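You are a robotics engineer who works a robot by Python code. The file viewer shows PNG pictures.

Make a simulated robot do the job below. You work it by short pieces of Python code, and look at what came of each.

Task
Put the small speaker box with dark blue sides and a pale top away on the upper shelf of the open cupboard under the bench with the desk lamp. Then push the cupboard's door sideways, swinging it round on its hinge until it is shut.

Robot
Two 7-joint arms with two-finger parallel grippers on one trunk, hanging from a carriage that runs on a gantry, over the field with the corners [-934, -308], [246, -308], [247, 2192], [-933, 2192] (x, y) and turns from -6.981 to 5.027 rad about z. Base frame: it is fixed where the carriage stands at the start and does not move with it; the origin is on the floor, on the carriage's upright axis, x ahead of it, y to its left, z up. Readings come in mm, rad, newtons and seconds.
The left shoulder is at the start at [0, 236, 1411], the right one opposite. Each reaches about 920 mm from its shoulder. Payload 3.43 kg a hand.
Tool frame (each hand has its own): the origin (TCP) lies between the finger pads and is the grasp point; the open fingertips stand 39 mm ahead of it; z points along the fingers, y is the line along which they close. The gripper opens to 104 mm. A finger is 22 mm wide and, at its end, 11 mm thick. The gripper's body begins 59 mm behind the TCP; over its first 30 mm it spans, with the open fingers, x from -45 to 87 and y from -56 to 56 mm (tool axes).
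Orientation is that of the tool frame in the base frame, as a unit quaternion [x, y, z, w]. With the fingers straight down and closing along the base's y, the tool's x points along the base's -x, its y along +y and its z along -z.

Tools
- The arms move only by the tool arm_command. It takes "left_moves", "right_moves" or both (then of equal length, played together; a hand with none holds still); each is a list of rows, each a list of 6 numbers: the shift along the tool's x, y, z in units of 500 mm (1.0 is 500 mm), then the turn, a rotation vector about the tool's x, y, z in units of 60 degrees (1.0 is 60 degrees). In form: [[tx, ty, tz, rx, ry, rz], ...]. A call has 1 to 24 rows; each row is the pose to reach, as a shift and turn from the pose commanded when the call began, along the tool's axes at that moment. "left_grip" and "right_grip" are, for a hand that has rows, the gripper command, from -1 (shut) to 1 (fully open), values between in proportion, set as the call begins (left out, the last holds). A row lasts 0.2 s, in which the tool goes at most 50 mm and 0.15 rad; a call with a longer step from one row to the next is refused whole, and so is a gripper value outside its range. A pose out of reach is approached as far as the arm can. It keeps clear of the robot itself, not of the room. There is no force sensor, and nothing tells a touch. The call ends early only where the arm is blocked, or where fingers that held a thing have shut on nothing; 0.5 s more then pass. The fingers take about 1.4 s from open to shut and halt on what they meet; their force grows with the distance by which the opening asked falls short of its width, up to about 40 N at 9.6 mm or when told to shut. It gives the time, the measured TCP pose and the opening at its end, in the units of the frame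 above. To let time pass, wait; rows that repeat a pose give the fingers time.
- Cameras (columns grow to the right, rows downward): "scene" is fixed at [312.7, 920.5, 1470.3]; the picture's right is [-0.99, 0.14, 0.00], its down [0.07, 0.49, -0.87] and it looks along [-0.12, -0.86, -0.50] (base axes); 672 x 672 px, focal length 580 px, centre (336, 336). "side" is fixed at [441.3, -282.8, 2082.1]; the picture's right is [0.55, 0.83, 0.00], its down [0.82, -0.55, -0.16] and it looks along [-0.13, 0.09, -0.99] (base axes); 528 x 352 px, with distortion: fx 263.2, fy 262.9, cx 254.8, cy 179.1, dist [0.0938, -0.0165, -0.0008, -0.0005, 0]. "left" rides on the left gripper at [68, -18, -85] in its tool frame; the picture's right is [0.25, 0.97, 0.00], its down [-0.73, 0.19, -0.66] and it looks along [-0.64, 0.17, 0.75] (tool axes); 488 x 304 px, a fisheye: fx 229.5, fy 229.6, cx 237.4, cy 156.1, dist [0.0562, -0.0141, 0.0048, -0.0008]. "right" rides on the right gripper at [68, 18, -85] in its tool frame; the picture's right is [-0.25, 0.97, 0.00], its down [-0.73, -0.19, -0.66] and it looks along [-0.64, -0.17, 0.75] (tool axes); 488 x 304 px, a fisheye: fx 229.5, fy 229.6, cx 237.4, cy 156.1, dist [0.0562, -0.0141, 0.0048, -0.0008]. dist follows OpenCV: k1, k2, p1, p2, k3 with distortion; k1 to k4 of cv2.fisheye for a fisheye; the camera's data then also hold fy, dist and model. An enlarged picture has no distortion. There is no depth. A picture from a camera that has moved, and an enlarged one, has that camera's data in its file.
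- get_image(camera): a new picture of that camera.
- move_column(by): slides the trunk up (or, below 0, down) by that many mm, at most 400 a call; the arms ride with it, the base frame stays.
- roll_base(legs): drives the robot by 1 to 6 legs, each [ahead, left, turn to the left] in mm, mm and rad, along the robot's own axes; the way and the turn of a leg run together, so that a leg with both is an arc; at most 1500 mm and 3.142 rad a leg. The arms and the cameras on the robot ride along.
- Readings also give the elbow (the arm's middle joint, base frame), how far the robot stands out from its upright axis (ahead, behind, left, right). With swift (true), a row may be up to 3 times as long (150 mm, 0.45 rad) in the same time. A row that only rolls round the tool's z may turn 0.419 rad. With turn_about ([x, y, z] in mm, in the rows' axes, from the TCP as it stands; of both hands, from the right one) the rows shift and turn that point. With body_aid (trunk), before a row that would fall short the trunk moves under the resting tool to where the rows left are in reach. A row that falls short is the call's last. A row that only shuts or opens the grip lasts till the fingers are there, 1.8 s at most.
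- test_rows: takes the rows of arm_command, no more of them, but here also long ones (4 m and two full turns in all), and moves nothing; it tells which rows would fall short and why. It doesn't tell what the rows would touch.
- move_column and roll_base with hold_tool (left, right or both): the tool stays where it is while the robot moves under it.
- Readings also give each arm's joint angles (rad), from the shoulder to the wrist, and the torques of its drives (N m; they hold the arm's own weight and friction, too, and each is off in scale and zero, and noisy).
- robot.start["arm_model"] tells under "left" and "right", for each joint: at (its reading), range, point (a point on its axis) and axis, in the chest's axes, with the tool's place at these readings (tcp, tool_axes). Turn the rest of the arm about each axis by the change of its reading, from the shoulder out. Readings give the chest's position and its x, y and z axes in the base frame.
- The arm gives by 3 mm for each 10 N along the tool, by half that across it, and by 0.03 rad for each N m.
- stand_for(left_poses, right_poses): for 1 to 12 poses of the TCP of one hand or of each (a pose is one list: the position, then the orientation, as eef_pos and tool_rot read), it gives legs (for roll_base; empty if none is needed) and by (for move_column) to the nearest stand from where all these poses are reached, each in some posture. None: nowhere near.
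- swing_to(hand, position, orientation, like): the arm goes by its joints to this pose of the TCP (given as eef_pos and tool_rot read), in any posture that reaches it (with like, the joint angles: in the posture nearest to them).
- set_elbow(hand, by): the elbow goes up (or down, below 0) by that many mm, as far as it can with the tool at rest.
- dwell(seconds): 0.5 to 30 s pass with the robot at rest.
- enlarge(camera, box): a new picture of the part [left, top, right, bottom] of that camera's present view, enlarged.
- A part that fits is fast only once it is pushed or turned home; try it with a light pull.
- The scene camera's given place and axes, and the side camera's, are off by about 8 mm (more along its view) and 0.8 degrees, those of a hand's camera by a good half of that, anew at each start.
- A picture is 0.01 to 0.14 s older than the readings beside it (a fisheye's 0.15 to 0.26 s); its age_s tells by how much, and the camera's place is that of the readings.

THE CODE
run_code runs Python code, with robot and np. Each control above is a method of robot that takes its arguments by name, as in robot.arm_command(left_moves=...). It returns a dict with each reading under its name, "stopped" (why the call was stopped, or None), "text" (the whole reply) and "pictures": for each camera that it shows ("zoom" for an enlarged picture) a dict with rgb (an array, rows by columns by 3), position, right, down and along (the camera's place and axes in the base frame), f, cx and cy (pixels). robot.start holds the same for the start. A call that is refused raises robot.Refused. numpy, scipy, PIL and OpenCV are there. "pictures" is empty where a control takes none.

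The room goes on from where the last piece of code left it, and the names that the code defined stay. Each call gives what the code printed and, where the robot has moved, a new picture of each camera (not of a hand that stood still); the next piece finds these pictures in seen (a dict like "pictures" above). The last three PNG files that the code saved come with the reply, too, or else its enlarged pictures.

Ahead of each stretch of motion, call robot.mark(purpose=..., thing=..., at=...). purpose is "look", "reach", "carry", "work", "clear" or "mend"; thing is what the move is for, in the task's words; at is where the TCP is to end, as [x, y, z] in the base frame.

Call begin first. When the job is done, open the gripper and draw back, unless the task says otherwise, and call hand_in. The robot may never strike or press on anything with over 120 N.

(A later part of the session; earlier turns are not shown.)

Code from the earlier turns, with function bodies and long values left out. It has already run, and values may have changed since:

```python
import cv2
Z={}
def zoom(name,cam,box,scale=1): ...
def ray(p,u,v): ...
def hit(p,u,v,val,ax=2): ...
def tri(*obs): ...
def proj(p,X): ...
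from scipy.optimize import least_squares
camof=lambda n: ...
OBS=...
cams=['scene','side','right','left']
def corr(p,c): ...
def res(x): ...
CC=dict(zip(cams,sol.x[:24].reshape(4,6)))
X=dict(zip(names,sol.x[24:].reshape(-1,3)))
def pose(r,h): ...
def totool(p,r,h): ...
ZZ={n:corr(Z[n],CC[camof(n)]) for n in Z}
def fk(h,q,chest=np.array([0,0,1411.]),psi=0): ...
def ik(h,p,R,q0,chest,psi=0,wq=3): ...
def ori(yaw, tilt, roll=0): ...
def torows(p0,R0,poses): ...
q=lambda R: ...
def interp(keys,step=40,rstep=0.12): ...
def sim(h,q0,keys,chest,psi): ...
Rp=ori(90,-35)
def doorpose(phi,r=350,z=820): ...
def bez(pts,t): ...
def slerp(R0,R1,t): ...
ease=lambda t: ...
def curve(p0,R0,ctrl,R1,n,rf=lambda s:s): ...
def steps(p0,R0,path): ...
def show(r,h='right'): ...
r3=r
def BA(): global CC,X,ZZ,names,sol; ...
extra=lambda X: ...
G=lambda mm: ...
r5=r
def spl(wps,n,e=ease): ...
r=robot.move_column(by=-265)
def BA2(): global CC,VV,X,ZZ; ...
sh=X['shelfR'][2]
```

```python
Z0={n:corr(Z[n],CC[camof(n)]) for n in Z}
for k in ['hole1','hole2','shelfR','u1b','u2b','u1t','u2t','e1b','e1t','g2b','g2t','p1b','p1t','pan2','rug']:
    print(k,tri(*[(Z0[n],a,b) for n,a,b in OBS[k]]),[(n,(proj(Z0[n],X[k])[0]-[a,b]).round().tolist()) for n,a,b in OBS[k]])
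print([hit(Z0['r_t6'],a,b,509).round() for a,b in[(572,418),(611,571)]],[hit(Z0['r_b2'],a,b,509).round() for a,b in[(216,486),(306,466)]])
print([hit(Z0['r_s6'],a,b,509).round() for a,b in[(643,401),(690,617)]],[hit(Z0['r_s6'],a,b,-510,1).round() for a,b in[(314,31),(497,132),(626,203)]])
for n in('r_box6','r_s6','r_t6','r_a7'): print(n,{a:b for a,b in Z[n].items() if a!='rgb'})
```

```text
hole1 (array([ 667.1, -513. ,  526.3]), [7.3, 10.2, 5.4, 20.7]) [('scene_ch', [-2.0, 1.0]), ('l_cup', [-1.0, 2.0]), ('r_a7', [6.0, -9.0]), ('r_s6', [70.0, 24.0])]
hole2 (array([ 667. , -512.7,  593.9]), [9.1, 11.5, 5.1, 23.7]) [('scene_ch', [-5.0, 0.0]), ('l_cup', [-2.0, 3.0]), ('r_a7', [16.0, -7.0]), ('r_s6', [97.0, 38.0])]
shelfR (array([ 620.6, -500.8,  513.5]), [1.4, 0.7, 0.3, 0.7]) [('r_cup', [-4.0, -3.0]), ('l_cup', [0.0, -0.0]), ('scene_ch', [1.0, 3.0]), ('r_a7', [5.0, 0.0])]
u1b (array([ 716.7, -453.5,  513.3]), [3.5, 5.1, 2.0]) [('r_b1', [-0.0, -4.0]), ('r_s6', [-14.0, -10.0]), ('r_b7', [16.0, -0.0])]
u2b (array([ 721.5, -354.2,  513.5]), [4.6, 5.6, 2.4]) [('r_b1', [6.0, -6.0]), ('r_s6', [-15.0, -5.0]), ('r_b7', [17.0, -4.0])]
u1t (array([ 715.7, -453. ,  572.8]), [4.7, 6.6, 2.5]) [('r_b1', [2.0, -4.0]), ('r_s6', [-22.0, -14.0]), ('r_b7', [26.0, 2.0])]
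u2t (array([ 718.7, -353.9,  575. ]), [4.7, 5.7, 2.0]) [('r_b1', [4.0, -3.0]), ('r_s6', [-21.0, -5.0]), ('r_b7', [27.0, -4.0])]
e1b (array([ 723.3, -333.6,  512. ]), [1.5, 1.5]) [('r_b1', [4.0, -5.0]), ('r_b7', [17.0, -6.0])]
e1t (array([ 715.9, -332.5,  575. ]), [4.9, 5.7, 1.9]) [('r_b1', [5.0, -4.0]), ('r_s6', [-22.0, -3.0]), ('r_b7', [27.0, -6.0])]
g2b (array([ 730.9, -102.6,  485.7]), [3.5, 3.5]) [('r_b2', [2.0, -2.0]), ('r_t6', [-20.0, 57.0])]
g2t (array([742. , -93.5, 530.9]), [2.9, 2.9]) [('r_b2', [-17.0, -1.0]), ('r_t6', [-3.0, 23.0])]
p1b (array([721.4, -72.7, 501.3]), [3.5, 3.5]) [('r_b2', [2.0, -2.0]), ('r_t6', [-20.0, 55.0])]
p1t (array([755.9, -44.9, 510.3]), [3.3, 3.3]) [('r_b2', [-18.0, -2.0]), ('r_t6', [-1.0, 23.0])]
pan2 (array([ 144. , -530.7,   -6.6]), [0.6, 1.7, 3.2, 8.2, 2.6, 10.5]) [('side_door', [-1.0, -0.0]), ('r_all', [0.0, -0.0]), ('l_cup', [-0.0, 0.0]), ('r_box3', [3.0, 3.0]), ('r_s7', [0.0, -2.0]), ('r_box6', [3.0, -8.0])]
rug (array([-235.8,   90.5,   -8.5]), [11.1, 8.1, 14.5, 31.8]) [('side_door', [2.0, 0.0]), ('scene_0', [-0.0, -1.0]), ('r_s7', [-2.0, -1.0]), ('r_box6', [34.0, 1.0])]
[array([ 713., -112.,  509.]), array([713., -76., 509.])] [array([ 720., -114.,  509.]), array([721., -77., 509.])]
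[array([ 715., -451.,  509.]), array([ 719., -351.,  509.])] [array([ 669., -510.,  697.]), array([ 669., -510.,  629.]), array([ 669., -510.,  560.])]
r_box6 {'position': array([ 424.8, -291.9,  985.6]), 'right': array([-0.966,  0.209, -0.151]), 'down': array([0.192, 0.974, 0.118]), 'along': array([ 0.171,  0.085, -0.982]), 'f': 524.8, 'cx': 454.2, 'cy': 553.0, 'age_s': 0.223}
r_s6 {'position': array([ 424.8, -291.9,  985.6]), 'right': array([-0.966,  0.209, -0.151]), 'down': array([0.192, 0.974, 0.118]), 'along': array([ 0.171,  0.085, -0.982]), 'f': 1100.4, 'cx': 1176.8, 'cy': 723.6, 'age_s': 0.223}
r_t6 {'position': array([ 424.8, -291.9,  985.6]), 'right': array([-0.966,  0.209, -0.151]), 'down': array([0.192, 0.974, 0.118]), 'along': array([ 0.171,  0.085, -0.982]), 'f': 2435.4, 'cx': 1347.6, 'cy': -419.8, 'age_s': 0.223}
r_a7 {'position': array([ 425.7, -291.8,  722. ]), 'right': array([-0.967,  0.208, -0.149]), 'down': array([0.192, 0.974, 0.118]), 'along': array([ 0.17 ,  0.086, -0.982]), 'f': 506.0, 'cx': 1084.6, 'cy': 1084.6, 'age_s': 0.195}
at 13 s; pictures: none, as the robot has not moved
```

```python
OBS['hole1']=[o for o in OBS['hole1'] if o[0]!='r_s6']
OBS['hole2']=[o for o in OBS['hole2'] if o[0]!='r_s6']+[('r_s6',626,203)]
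print(hit(Z0['r_box6'],936,629,3),hit(Z0['r_s7'],791,547,3))
OBS['rug']=[o for o in OBS['rug'] if o[0]!='r_box6']
for k in('g2b','g2t','p1b','p1t'): X.pop(k)
BA2()
for k in X: print(k,X[k].round(1),[(n,(proj(ZZ[n],X[k])[0]-[a,b]).round().tolist()) for n,a,b in OBS[k] if np.abs(proj(ZZ[n],X[k])[0]-[a,b]).max()>3.5])
sh=X['shelfR'][2]
print('e2b,g1b',[hit(ZZ['r_c7'],a,b,sh).round(1) for a,b in[(669,405),(684,476),(716,565)]])
print('edge',[hit(ZZ['r_c7'],a,b,sh).round(1) for a,b in[(862,0),(934,255)]],[hit(ZZ['r_b7'],a,b,sh).round(1) for a,b in[(695,5),(956,950)]],[hit(ZZ['r_b2'],a,b,sh).round(1) for a,b in[(731,145),(0,327)]])
print('carcass front',[hit(ZZ['r_a7'],a,b,X['hole1'][1],1).round(1) for a,b in[(0,177),(400,470),(815,773)]])
print('tcp above bench',r5['right_eef_pos'][2]-X['bench'][2])
```

```text
[-190.992   78.879    3.   ] [-244.065   93.886    3.   ]
945.5030763248037 270.8128552751016
scene [4.916 0.148 5.806] [-0.308  0.261 -0.226]
side [ -1.676   0.189 -12.223] [-0.134 -0.659  0.392]
right [-0.704 -5.437  0.443] [0.114 0.163 0.409]
left [-3.624  0.78  13.149] [ 0.464  0.021 -0.391]
('left', 408.0, -28.0, 1256.0) [-0.202  0.002  0.097] [ 0.006  0.021 -0.011]
('right', 262.0, -480.0, 1247.0) [ 1.171 -1.034 -0.072] [ 0.036 -0.064  0.042]
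('right', 425.0, -292.0, 986.0) [ -1.061  -1.683 -11.435] [-0.022 -0.097 -0.08 ]
('right', 426.0, -292.0, 722.0) [ 0.989 -1.26   3.46 ] [ 0.079  0.069 -0.005]
('right', 536.0, -307.0, 1248.0) [ 0.207 -0.047  2.683] [ 0.028  0.096 -0.094]
('right', 653.0, -432.0, 1104.0) [0.168 0.391 0.412] [-0.122 -0.01   0.21 ]
('right', 657.0, -421.0, 1053.0) [-2.548  2.696  0.347] [-0.032 -0.011 -0.038]
A [ 584.2 -463.   935. ] []
B [ 684.8 -352.   935. ] []
C [ 755.6 -415.3  935. ] []
D [ 654.6 -526.7  935. ] []
Bb [ 685.2 -352.2  895.8] []
Ab [ 584.3 -462.6  895.2] []
o1 [ 639.3 -483.9  935.1] []
o2 [ 659.  -501.9  935.1] []
bench [ 558.5 -529.2  895.1] [('scene_box', [0.0, -4.0])]
benchlow [ 558.7 -529.6  865.6] []
cupBR [ 593.1 -518.4  180.7] [('l_cup', [-0.0, -7.0])]
shelfR [ 620.8 -503.2  509.1] [('r_cup', [-4.0, -2.0])]
shelfL [621.2  62.1 509.3] []
chip [ 157.2 -284.5    3.1] []
pan1 [ 103.7 -295.3    3.2] []
pan2 [ 145.4 -530.6    1.5] [('r_box6', [2.0, -4.0])]
doorTo [ -9.5 127.1 860.7] []
doorTi [-11.5 112.2 860.4] []
doorBi [-10.7 112.  142.7] []
doorHi [585.7  65.4 135.3] []
rug [-242.1   90.3    2.4] []
chc [792.5 -98.8 912.4] []
rd1 [ 720.6 -175.1  912.6] []
rd2 [ 737.1 -125.8  912.7] []
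hole1 [ 659.4 -506.1  524.6] []
hole2 [ 659.5 -506.   589.4] [('r_a7', [5.0, -1.0]), ('r_s6', [-1.0, -4.0])]
heat [746.9 108.1 952.9] []
u1b [ 719.9 -456.9  509.6] [('r_s6', [4.0, 0.0])]
u2b [ 725.9 -355.7  509.4] [('r_b1', [5.0, -1.0])]
u1t [ 719.7 -456.6  570.4] [('r_b7', [-4.0, 1.0])]
u2t [ 724.8 -355.9  570.5] []
e1b [ 722.7 -333.9  509.4] []
e1t [ 722.3 -334.1  570.1] []
g2b [819.4 -36.9 351.9] [('r_t6', [-1.0, 37.0])]
g2t [843.1 -22.4 384.6] [('r_b2', [-18.0, 1.0]), ('r_t6', [21.0, 9.0])]
p1b [839.4  25.9 319.5] [('r_t6', [-2.0, 33.0])]
p1t [924.5  91.8 265.5] [('r_b2', [-17.0, 0.0]), ('r_t6', [18.0, 8.0])]
e2b,g1b [array([ 724.5, -232.2,  509.1]), array([ 727.1, -209.1,  509.1]), array([ 725.6, -179.1,  509.1])]
edge [array([ 620.7, -336.4,  509.1]), array([ 620.5, -262.5,  509.1])] [array([ 620.2, -499.7,  509.1]), array([ 621.1, -261.6,  509.1])] [array([620.1,  62.3, 509.1]), array([ 620.9, -209.8,  509.1])]
carcass front [array([ 609.1, -506.1,  631. ]), array([ 609.2, -506.1,  578.3]), array([ 609. , -506.1,  394.7])]
tcp above bench 48.626586018629155
at 13 s; pictures: none, as the robot has not moved
```

```python
for k in OBS: OBS[k]=[o for o in OBS[k] if o[0] not in('r_box6','r_box4','r_s7','r_box3')]
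for k in list(X): X[k]=tri(*[(Z0[n],a,b) for n,a,b in OBS[k]])[0]
X['g2b']=np.array([718,-113,513.]);X['g2t']=np.array([718,-113,570.]);X['p1b']=np.array([718,-77,513.]);X['p1t']=np.array([718,-77,570.])
BA2()
for k in X: print(k,X[k].round(1),[(n,(proj(ZZ[n],X[k])[0]-[a,b]).round().tolist()) for n,a,b in OBS[k] if np.abs(proj(ZZ[n],X[k])[0]-[a,b]).max()>3.5])
sh=X['shelfR'][2]
print('e2b,g1b',[hit(ZZ['r_c7'],a,b,sh).round(1) for a,b in[(669,405),(684,476),(716,565)]])
print('edge',[hit(ZZ['r_c7'],a,b,sh).round(1) for a,b in[(862,0),(934,255)]],[hit(ZZ['r_b7'],a,b,sh).round(1) for a,b in[(695,5),(956,950)]],[hit(ZZ['r_b2'],a,b,sh).round(1) for a,b in[(731,145),(0,327)]])
print('carcass front',[hit(ZZ['r_a7'],a,b,X['hole1'][1],1).round(1) for a,b in[(0,177),(400,470),(815,773)]])
print('tcp above bench',r5['right_eef_pos'][2]-X['bench'][2])
for zt in(935,938,941):
    a=hit(ZZ['r_box5'],595,72,zt);b=hit(ZZ['r_box5'],175,218,zt);print(zt,a,b,np.linalg.norm(a-b))
```

```text
55.26613417150671 12.411913179045776
scene [0.854 3.584 1.942] [-0.063  0.555 -0.248]
side [ -5.701   0.538 -14.342] [ 0.012 -0.472  0.493]
right [-1.169 -4.569 -0.106] [0.346 0.271 0.575]
left [-2.905  0.627  9.082] [ 0.308  0.048 -0.112]
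('left', 408.0, -28.0, 1256.0) [-0.132  0.04   0.101] [ 0.037  0.008 -0.018]
('right', 262.0, -480.0, 1247.0) [ 0.178 -0.331 -0.304] [0.063 0.075 0.035]
('right', 425.0, -292.0, 986.0) [-0.389 -0.123 -8.688] [-0.004 -0.18  -0.015]
('right', 426.0, -292.0, 722.0) [ 0.154 -0.197  0.129] [0.046 0.009 0.019]
('right', 536.0, -307.0, 1248.0) [ 0.18  -0.061  0.922] [-0.02   0.109 -0.005]
A [ 581.6 -462.4  937.3] []
B [ 682.7 -352.   937.2] []
C [ 752.7 -415.2  937.3] []
D [ 651.5 -525.8  937.3] []
Bb [ 682.6 -352.   898.2] []
Ab [ 581.5 -461.9  898. ] []
o1 [ 636.5 -483.3  937.4] []
o2 [ 656.1 -501.3  937.5] []
bench [ 555.4 -528.1  897.9] []
benchlow [ 555.3 -528.3  869.2] []
cupBR [ 591.1 -514.6  178.2] [('l_cup', [1.0, -6.0])]
shelfR [ 615.2 -497.6  518.7] []
shelfL [616.8  61.7 518.7] []
chip [ 154.8 -278.4    3. ] []
pan1 [ 101.2 -290.     2.2] []
pan2 [ 142.  -524.6    2.9] []
doorTo [-11.  129.6 862.8] []
doorTi [-13.2 115.3 863. ] []
doorBi [-12.7 115.6 150.3] []
doorHi [580.8  67.3 144.1] []
rug [-246.2   94.1    3. ] []
chc [791.1 -98.7 913.6] []
rd1 [ 718.9 -175.   914.1] []
rd2 [ 735.6 -125.7  914.1] []
hole1 [ 652.3 -498.9  534.7] []
hole2 [ 652.3 -498.8  598.5] []
heat [745.6 108.4 956.1] []
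u1b [ 713.2 -453.7  518.5] []
u2b [ 718.5 -354.6  518.6] []
u1t [ 713.1 -453.5  577.4] []
u2t [ 718.  -354.7  577.9] []
e1b [ 715.3 -333.1  518.8] []
e1t [ 715.1 -333.3  577.8] []
g2b [ 713.  -114.7  518.7] []
g2t [ 712.7 -114.3  578.1] []
p1b [713.2 -79.  518.7] []
p1t [713.2 -79.1 576.6] []
e2b,g1b [array([ 716.6, -234.4,  518.7]), array([ 719.2, -212. ,  518.7]), array([ 717.7, -182.9,  518.7])]
edge [array([ 615.8, -335.3,  518.7]), array([ 615.7, -263.4,  518.7])] [array([ 615.1, -494.6,  518.7]), array([ 616.3, -262.5,  518.7])] [array([614.9,  61.1, 518.7]), array([ 615.1, -209.4,  518.7])]
carcass front [array([ 603.1, -498.9,  638.2]), array([ 603. , -498.9,  587.4]), array([ 602.1, -498.9,  410.7])]
tcp above bench 45.76510072863016
935 [ 580.859 -463.571  935.   ] [ 650.874 -527.769  935.   ] 94.99242118756561
938 [ 582.736 -462.577  938.   ] [ 650.959 -525.133  938.   ] 92.56159687559246
941 [ 584.613 -461.584  941.   ] [ 651.045 -522.496  941.   ] 90.13077256361942
at 13 s; pictures: none, as the robot has not moved
```

```python
import time
time.sleep(0.6)
g_=robot.get_image(camera='right');print(g_['text'][:300])
p=zoom('r_b7b','right',[0,55,110,175],2)
print({a:b for a,b in p.items() if a!='rgb'})
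gr=lambda p:cv2.cvtColor(p['rgb'],cv2.COLOR_RGB2GRAY).astype(np.float32)
print(cv2.phaseCorrelate(gr(Z['r_b7']),gr(p)))
p=zoom('r_s7b','right',[0,0,244,304],2)
print(cv2.phaseCorrelate(gr(Z['r_s7'])[300:620,:300],gr(p)[300:620,:300]))
pc=corr(p,CC['right'])
for k in('rug','pan1','pan2','shelfR'):print(k,proj(pc,X[k]))
p=zoom('l_top','left',[0,0,130,150],2)
```

```text
taken
r_b7b (976, 976, 3) 913.8 1532.8 758.6
{'position': array([ 425.7, -291.8,  722. ]), 'right': array([-0.967,  0.208, -0.149]), 'down': array([0.192, 0.974, 0.118]), 'along': array([ 0.17 ,  0.086, -0.982]), 'f': 913.8, 'cx': 1532.8, 'cy': 758.6, 'age_s': 0.195}
((-0.0014721240000312719, 0.0006005790174867798), 1.0771548907470703)
r_s7b (976, 976, 3) 227.6 487.6 487.6
((0.014740263838177725, 0.004807021067676942), 1.0857763649622598)
rug [[791.219 546.35 ]]
pan1 [[633.062 438.442]]
pan2 [[603.849 359.456]]
shelfR [[278.288 296.22 ]]
l_top (976, 976, 3) 461.2 988.6 988.6
at 13 s; pictures: r_b7b.png, r_s7b.png, l_top.png
```

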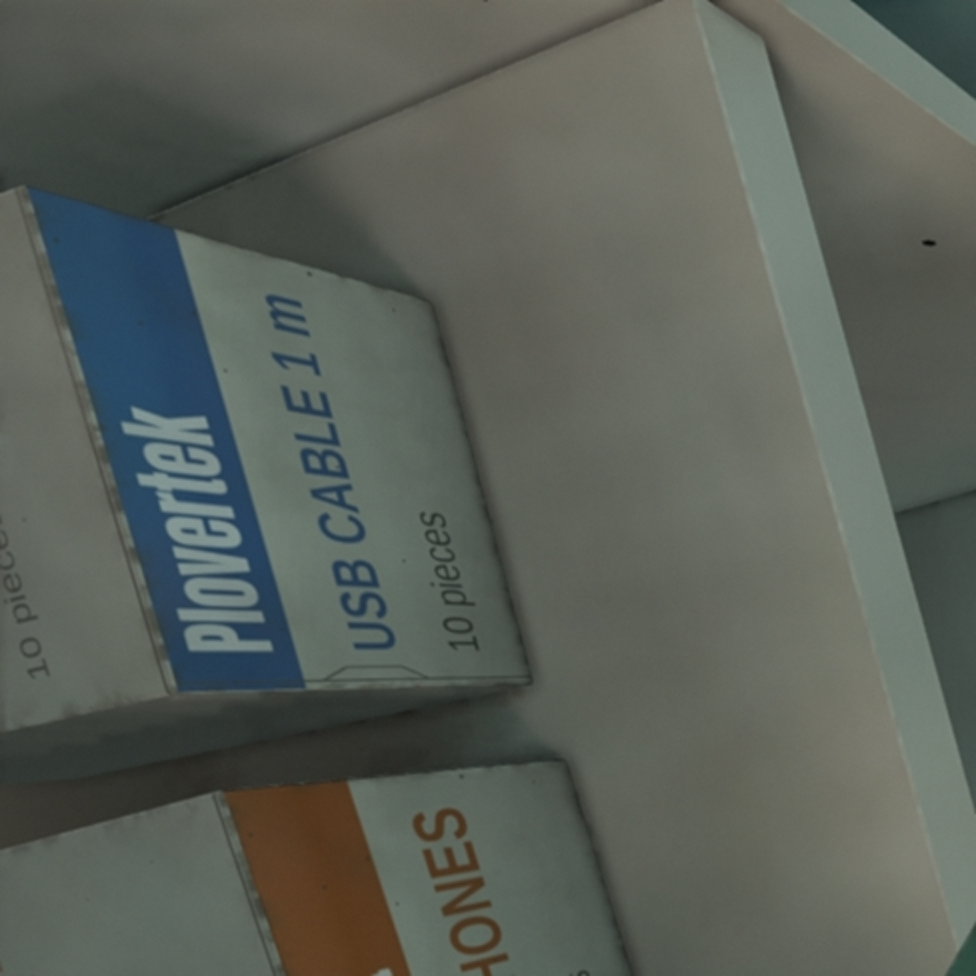

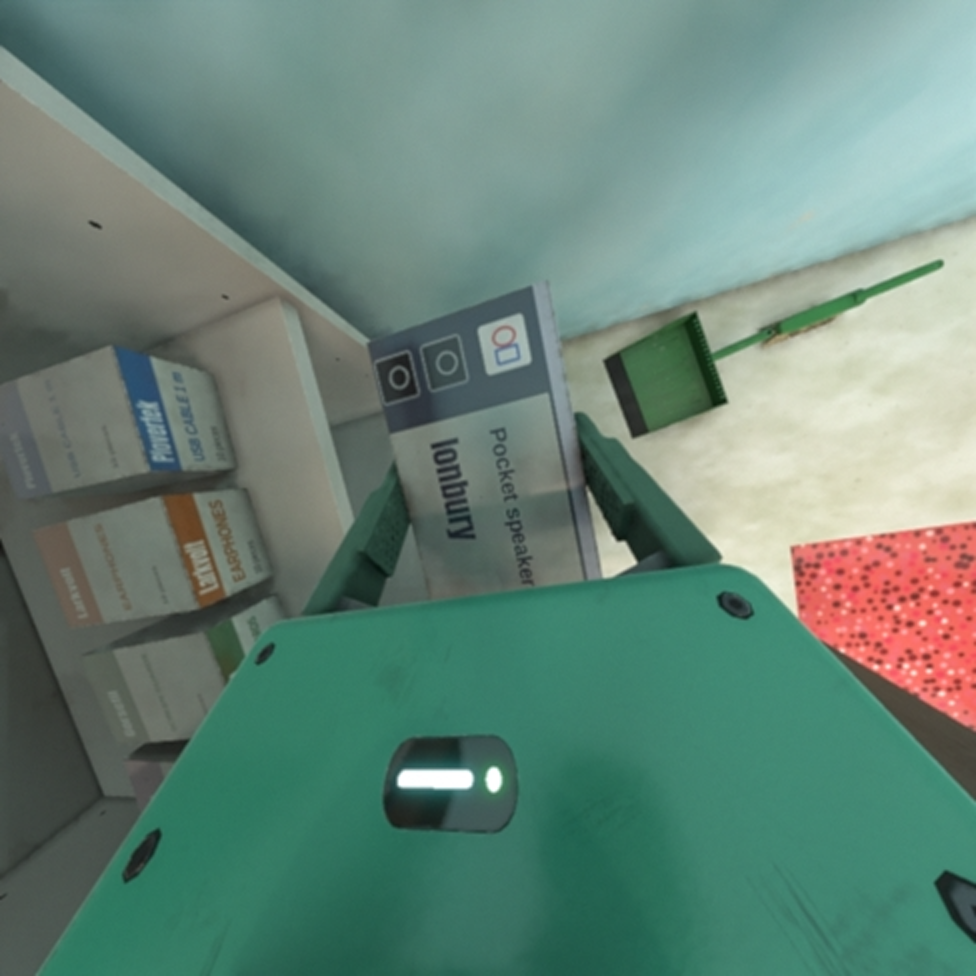

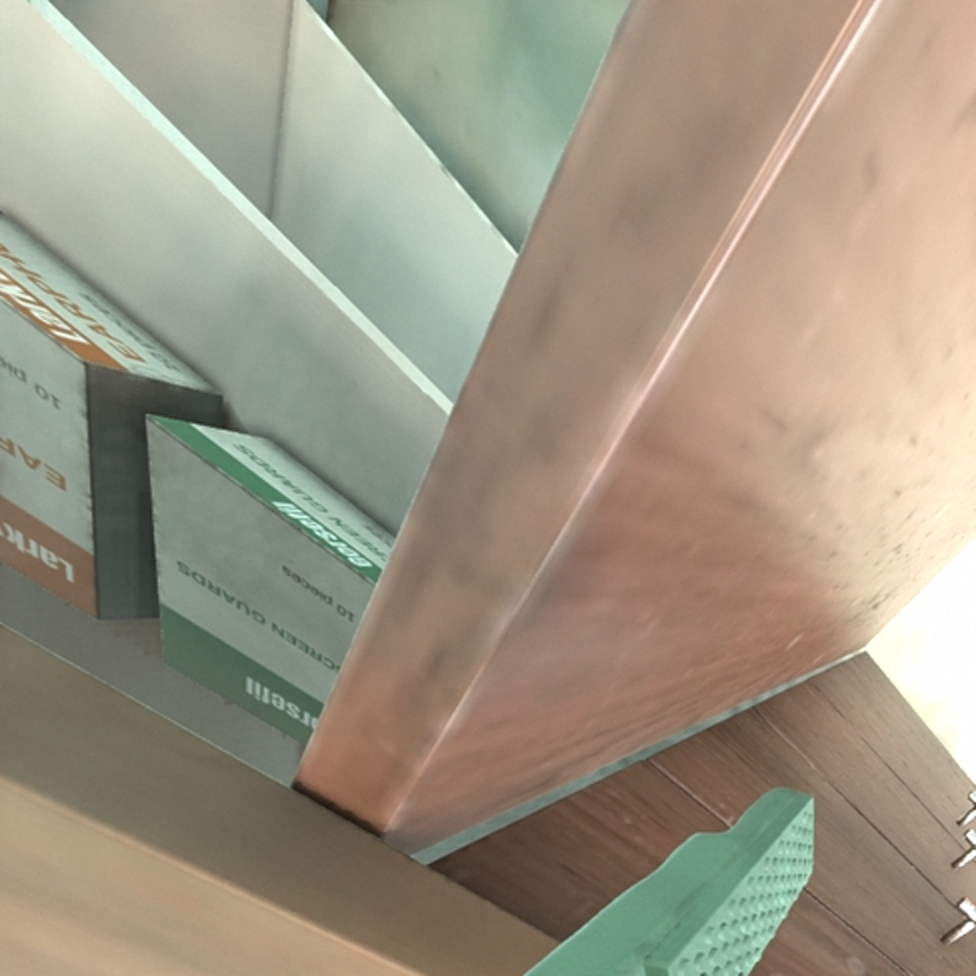

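```python
ease2=lambda t:0.2*t+0.8*(3*t*t-2*t**3)
c0=np.array([445,-285,615.])
path=[(w,Rp) for w in spl([c0,[520,-252,590],[600,-222,582],[647,-215,579]],9,ease2)]
print(steps(c0,Rp,path))
rows=torows(c0,Rp,path)
print(robot.test_rows(right_moves=rows+torows(c0,Rp,[([655,-215,562],Rp)]))['text'])
robot.mark(purpose='carry',thing='small speaker box',at=[653,-215,565])
r=robot.arm_command(right_moves=rows);cmdR=path[-1]
show(r);r8=r
p=zoom('r_s8','right',[40,0,460,280],2)
p=zoom('r_a8','right',[70,30,190,200],2)
p=zoom('l_8','left',[0,0,70,90],2)
```

```text
(np.float64(34.17287330877657), 0.0)
every row is in reach
stopped None t 15.5
right [ 646.6 -215.5  577. ] gap 93.9 y [-1.     0.003 -0.005] z [ 0.003 -0.575 -0.818]
 q [0.269, 0.038, 0.649, 0.621, 1.969, 1.88, 1.405] 
 tau [-0.96, 15.74, 16.94, 8.62, -0.83, -0.16, 0.22] elbow [313.1, -213.9, 884.8] chest [46.7, -66.9, 1149.1]
["right joints allow a turn about the tool's z of: [1.571, -4.538]"]
r_s8 (976, 976, 3) 279.2 376.8 598.4
r_a8 (976, 976, 3) 1019.4 1088.2 742.0
l_8 (976, 976, 3) 544.0 1166.2 1166.2
at 16 s; pictures: scene, right, side, r_s8.png, r_a8.png, l_8.png
```

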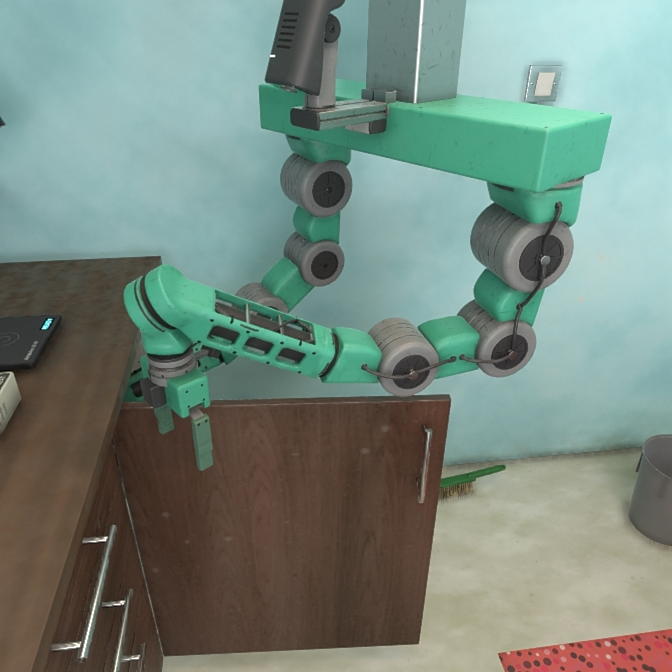

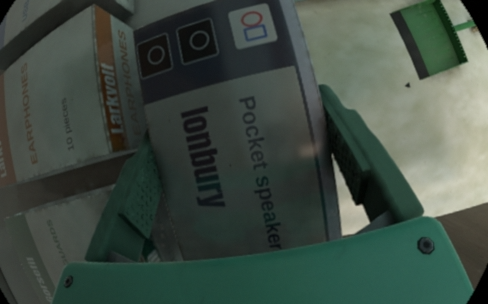

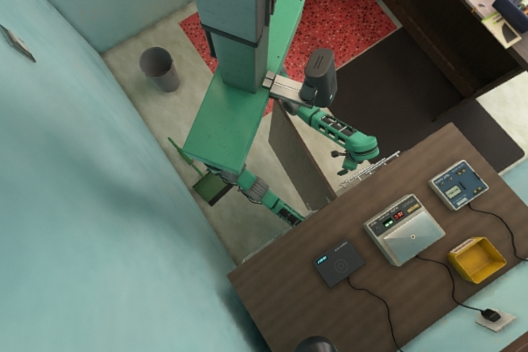

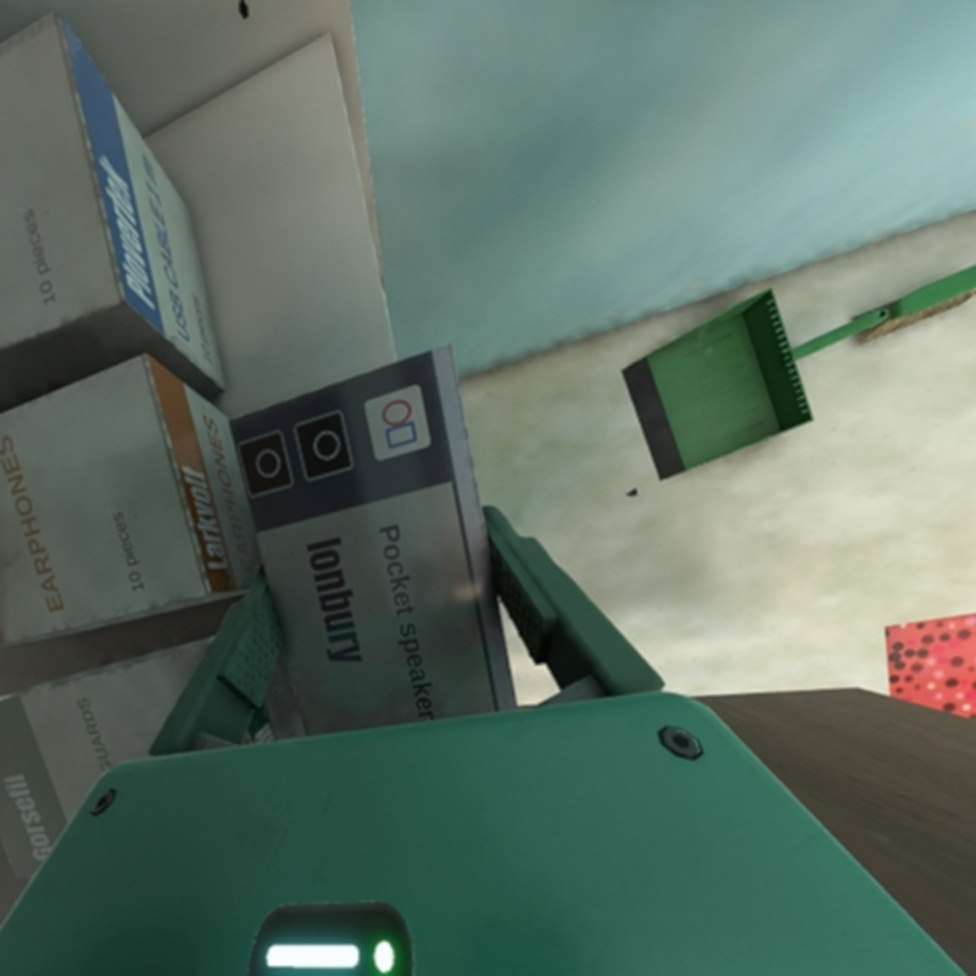

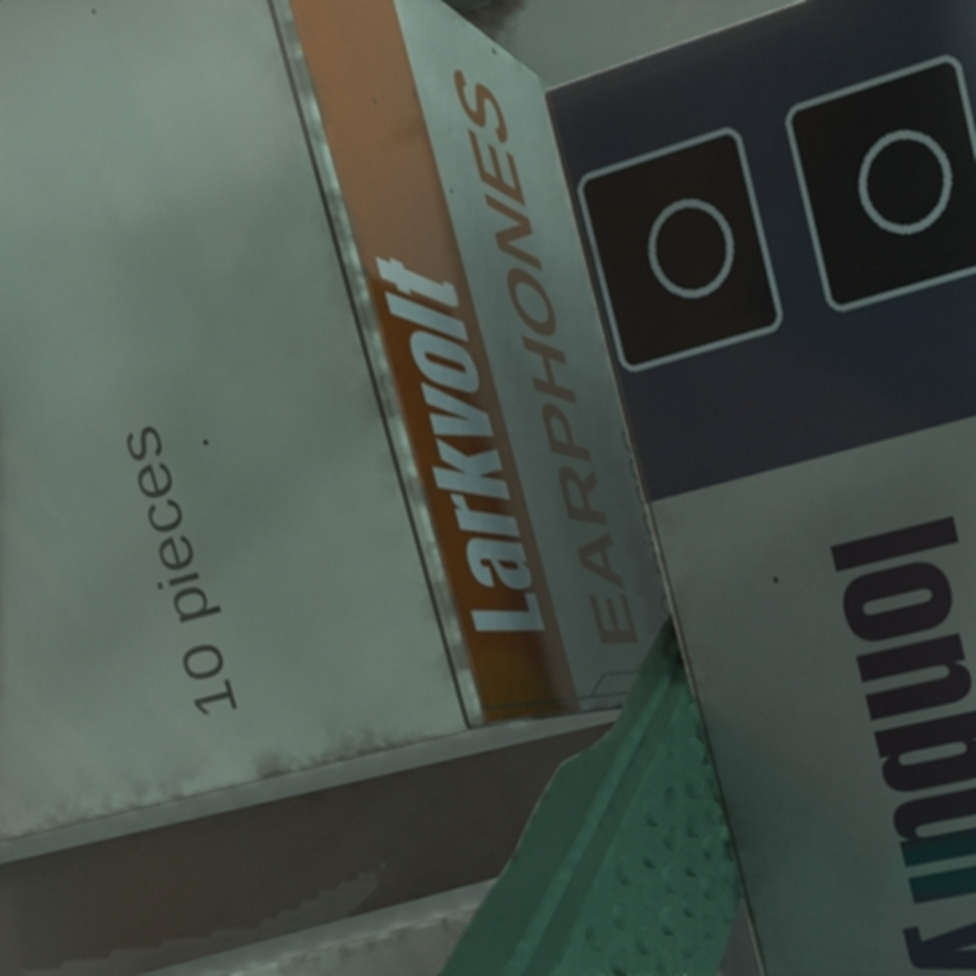

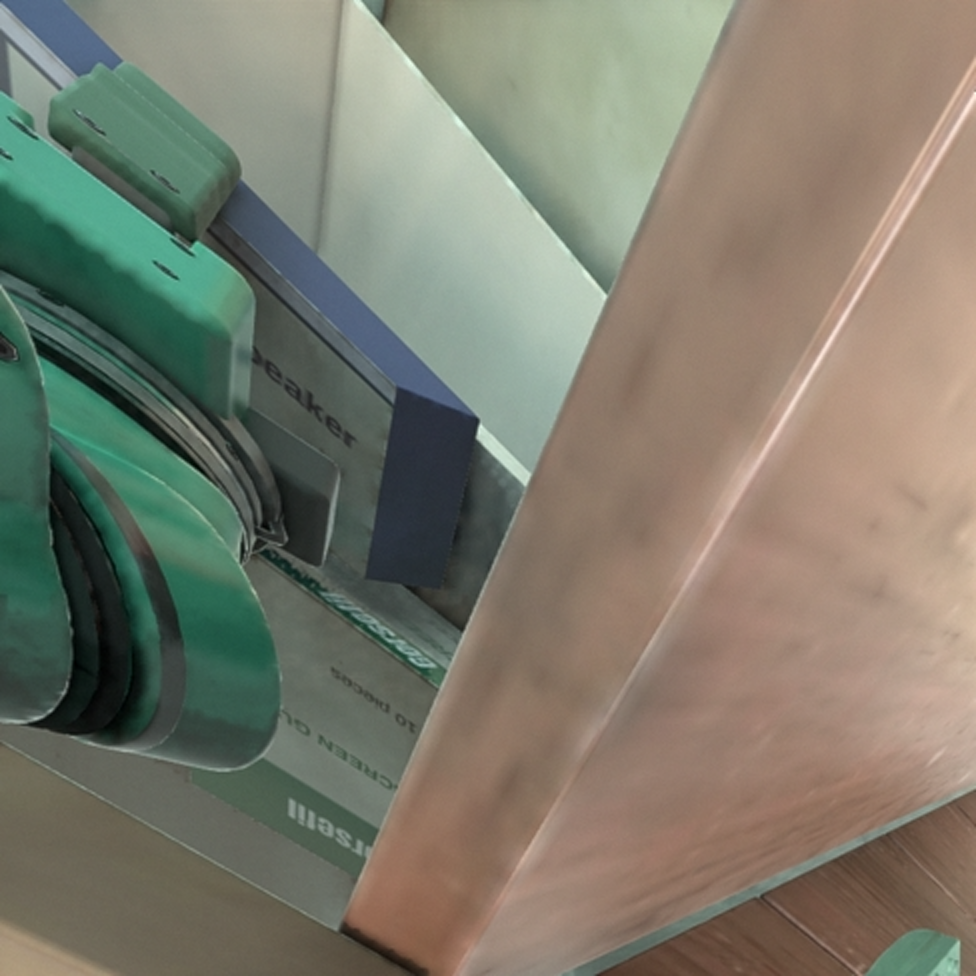

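```python
a8=corr(Z['r_a8'],CC['right']);s8=corr(Z['r_s8'],CC['right'])
for k,uv in dict(shelfR=(330,33),hole1=(243,8),u1t=(57,14),u2t=(124,301),u2b=(225,392),e1t=(146,353),chip=(632,492),pan1=(661,480),pan2=(621,371),rug=(885,626)).items():
    print(k,proj(s8,X[k])[0].round(1),uv,hit(s8,*uv,X[k][2]).round(1),X[k].round(1))
print('e2t',tri((a8,474,727),(ZZ['r_c7'],394,529)),hit(a8,474,727,577.8))
print('e1t',tri((s8,146,353),(ZZ['r_b7'],222,792)))
print('u2b',tri((s8,225,392),(ZZ['r_b7'],532,684)))
print('u2t',tri((s8,124,301),(ZZ['r_b7'],175,692)))
print('shelfR',tri((s8,330,33),(ZZ['r_a7'],619,659)))
print('edge',hit(s8,397,358,518.7))
print('carcass',hit(s8,351,5,-499,1),hit(s8,371,180,-499,1))
zt=577-(943.7-936)
print('box',hit(s8,451,345,zt),hit(s8,228,421,zt),hit(a8,545,92,zt),hit(a8,760,970,zt))
print('finger step',hit(a8,560,762,577+11*.574-5*.819))
```

```text
shelfR [330.3  31.8] (330, 33) [ 615.4 -497.2  518.7] [ 615.2 -497.6  518.7]
hole1 [244.2   6.5] (243, 8) [ 653.1 -498.6  534.7] [ 652.3 -498.9  534.7]
u1t [57.1 10.3] (57, 14) [ 713.6 -452.5  577.4] [ 713.1 -453.5  577.4]
u2t [123.3 300.5] (124, 301) [ 717.8 -354.5  577.9] [ 718.  -354.7  577.9]
u2b [224.4 392.9] (225, 392) [ 718.1 -355.   518.6] [ 718.5 -354.6  518.6]
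e1t [145.3 354.9] (146, 353) [ 714.6 -333.8  577.8] [ 715.1 -333.3  577.8]
chip [633.9 492.7] (632, 492) [ 157.8 -280.7    3. ] [ 154.8 -278.4    3. ]
pan1 [661.5 480.4] (661, 480) [ 101.9 -291.     2.2] [ 101.2 -290.     2.2]
pan2 [623.4 369.6] (621, 371) [ 146.5 -523.2    2.9] [ 142.  -524.6    2.9]
rug [886.3 627.6] (885, 626) [-244.5   90.5    3. ] [-246.2   94.1    3. ]
e2t (array([ 715.7, -235.1,  578.2]), [0.2, 0.2]) [ 716.161 -235.329  577.8  ]
e1t (array([ 714.1, -333.2,  578.4]), [0.1, 0.1])
u2b (array([ 717.6, -354.4,  519.3]), [0.1, 0.1])
u2t (array([ 718. , -354.7,  577.9]), [0.1, 0.1])
shelfR (array([ 615.4, -498.5,  518. ]), [0.1, 0.1])
edge [ 614.993 -340.627  518.7  ]
carcass [ 603.225 -499.     521.312] [ 603.701 -499.     459.085]
box [ 598.749 -304.323  569.3  ] [ 692.415 -304.962  569.3  ] [ 692.333 -305.197  569.3  ] [ 693.503 -198.527  569.3  ]
finger step [ 705.487 -229.099  579.219]
at 16 s; pictures: none, as the robot has not moved
```

```python
c0=cmdR[0]
path=[(c0+d,Rp) for d in([4,0,-4],[6,0,-9],[6,0,-12.5])]
robot.mark(purpose='carry',thing='small speaker box',at=[653,-215,565])
r=robot.arm_command(right_moves=torows(c0,Rp,path));cmdR=path[-1]
show(r);r9=r
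p=zoom('r_s9','right',[40,0,460,280],2)
p=zoom('r_a9','right',[70,30,190,200],2)
p=zoom('l_9','left',[0,0,70,90],2)
```

```text
stopped None t 16.4
right [ 652.5 -215.1  566.1] gap 93.9 y [-1.     0.005 -0.004] z [ 0.001 -0.575 -0.818]
 q [0.274, 0.105, 0.588, 0.581, 1.99, 1.833, 1.445] 
 tau [-1.24, 16.27, 16.79, 8.55, -0.77, -0.12, 0.21] elbow [325.7, -209.3, 889.7] chest [46.7, -67.0, 1149.1]
["right joints allow a turn about the tool's z of: [1.571, -4.538]"]
r_s9 (976, 976, 3) 279.2 376.8 598.4
r_a9 (976, 976, 3) 1019.4 1088.2 742.0
l_9 (976, 976, 3) 544.0 1166.2 1166.2
at 16 s; pictures: scene, right, side, r_s9.png, r_a9.png, l_9.png
```

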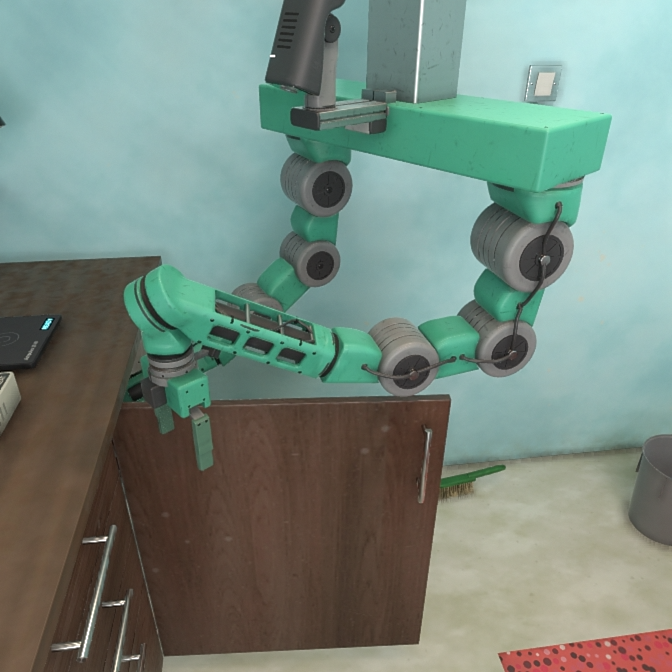

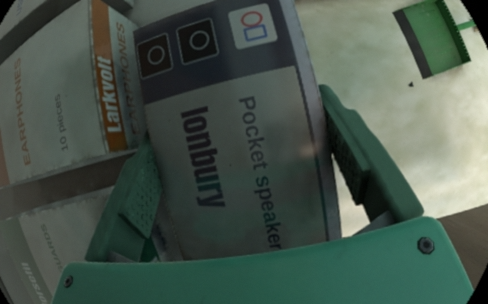

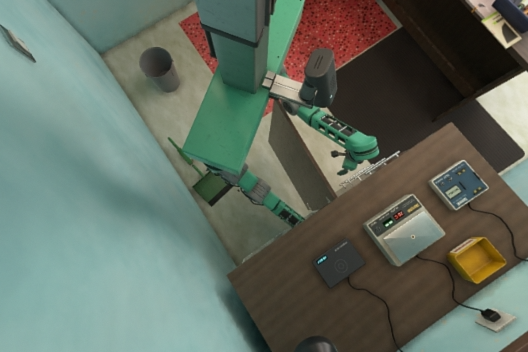

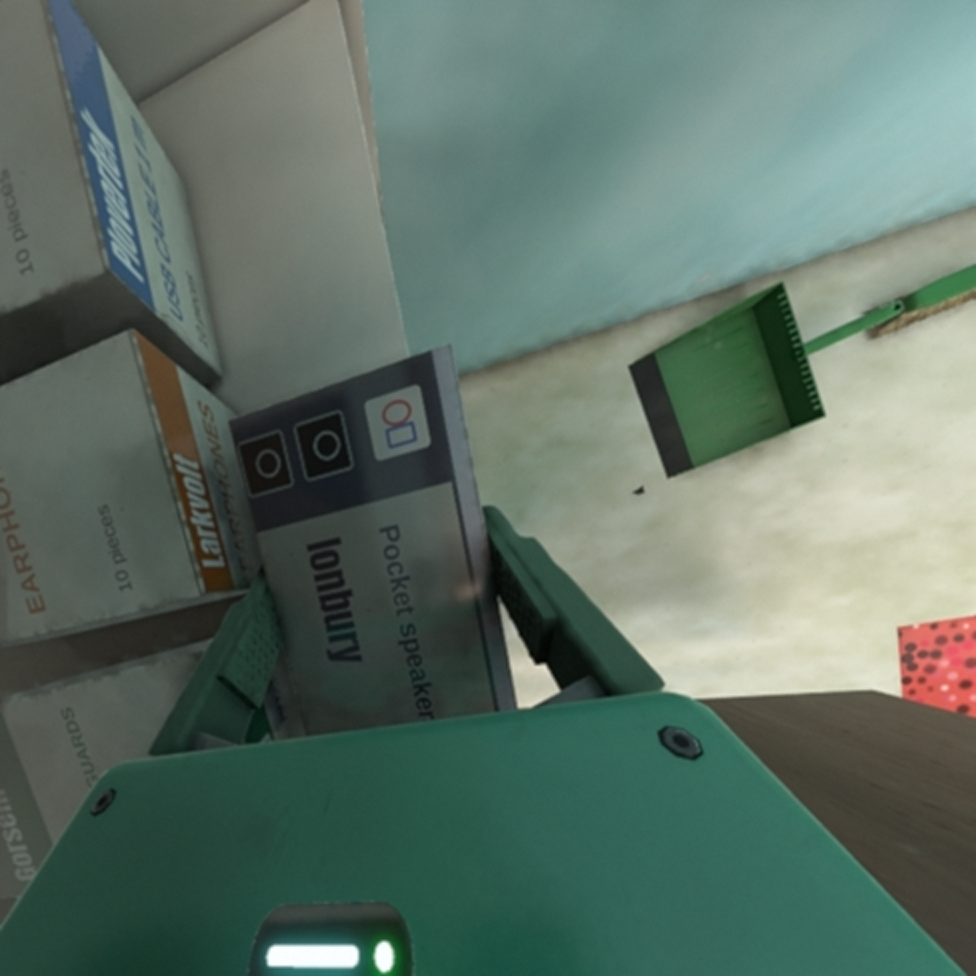

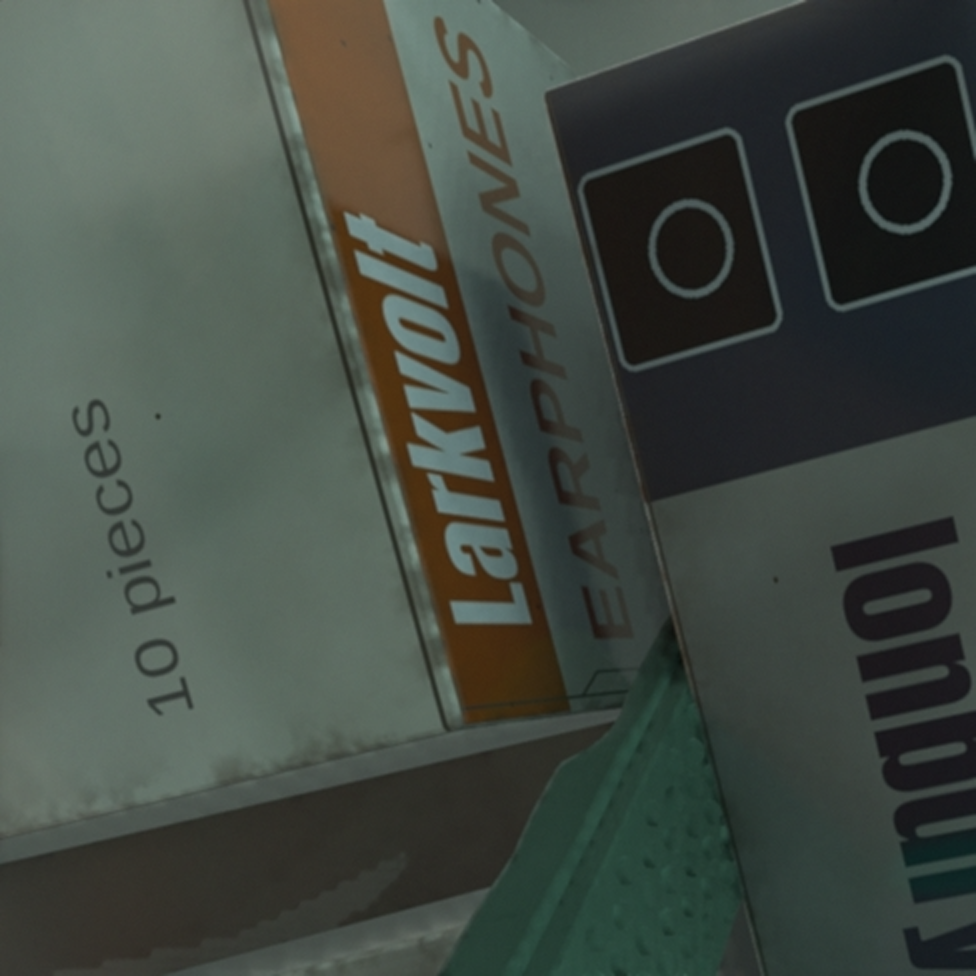

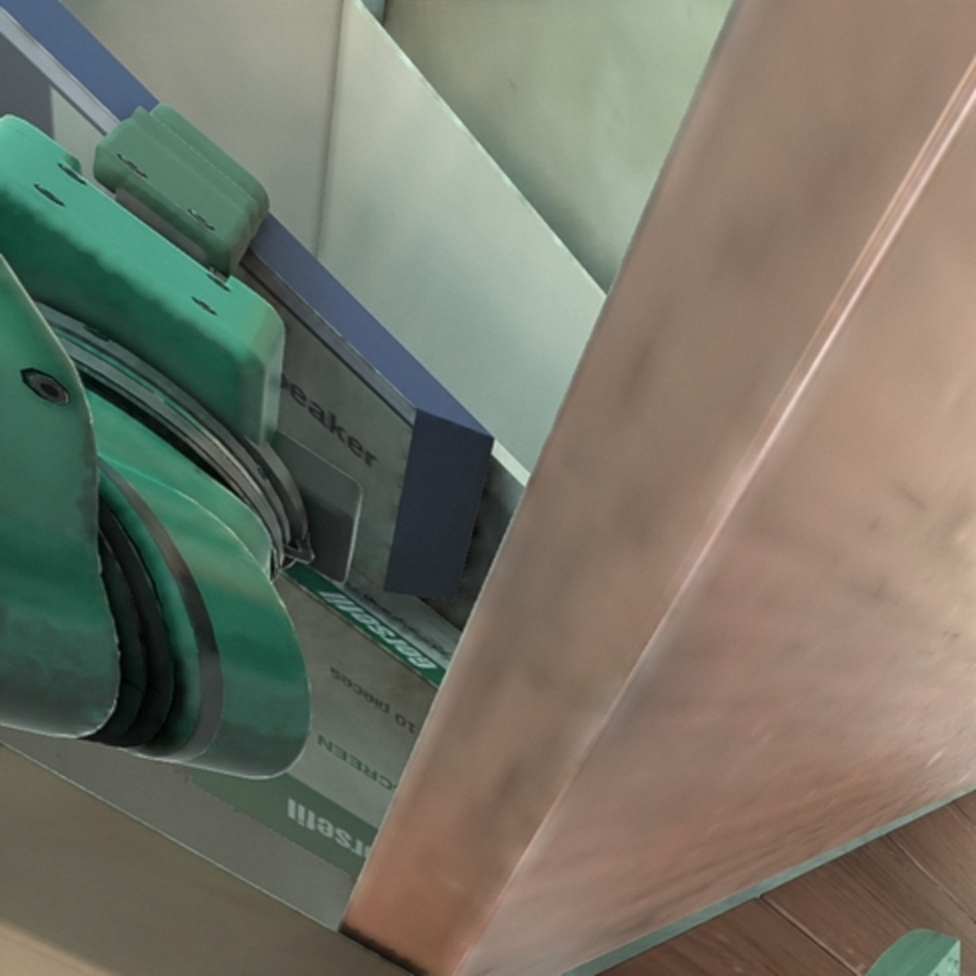

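```python
c0=cmdR[0]
path=[(c0+[0,0,-2],Rp)]*3
robot.mark(purpose='carry',thing='small speaker box',at=[653,-215,564.5])
r=robot.arm_command(right_moves=torows(c0,Rp,path),right_grip=G(99));cmdR=path[-1]
show(r);r10=r
p=zoom('r_s10','right',[40,0,460,280],2)
p=zoom('r_a10','right',[70,30,190,200],2)
p=zoom('l_10','left',[0,0,70,90],2)
```

```text
stopped None t 17.1
right [ 652.3 -216.5  563.4] gap 98.6 y [-1.     0.001 -0.005] z [ 0.003 -0.576 -0.818]
 q [0.272, 0.113, 0.576, 0.576, 1.993, 1.822, 1.454] 
 tau [-0.42, 16.2, 15.31, 7.44, -0.48, -0.06, 0.2] elbow [324.0, -210.5, 888.3] chest [46.8, -67.0, 1149.1]
["right joints allow a turn about the tool's z of: [1.571, -4.538]"]
r_s10 (976, 976, 3) 279.2 376.8 598.4
r_a10 (976, 976, 3) 1019.4 1088.2 742.0
l_10 (976, 976, 3) 544.0 1166.2 1166.2
at 17 s; pictures: scene, right, side, r_s10.png, r_a10.png, l_10.png
```

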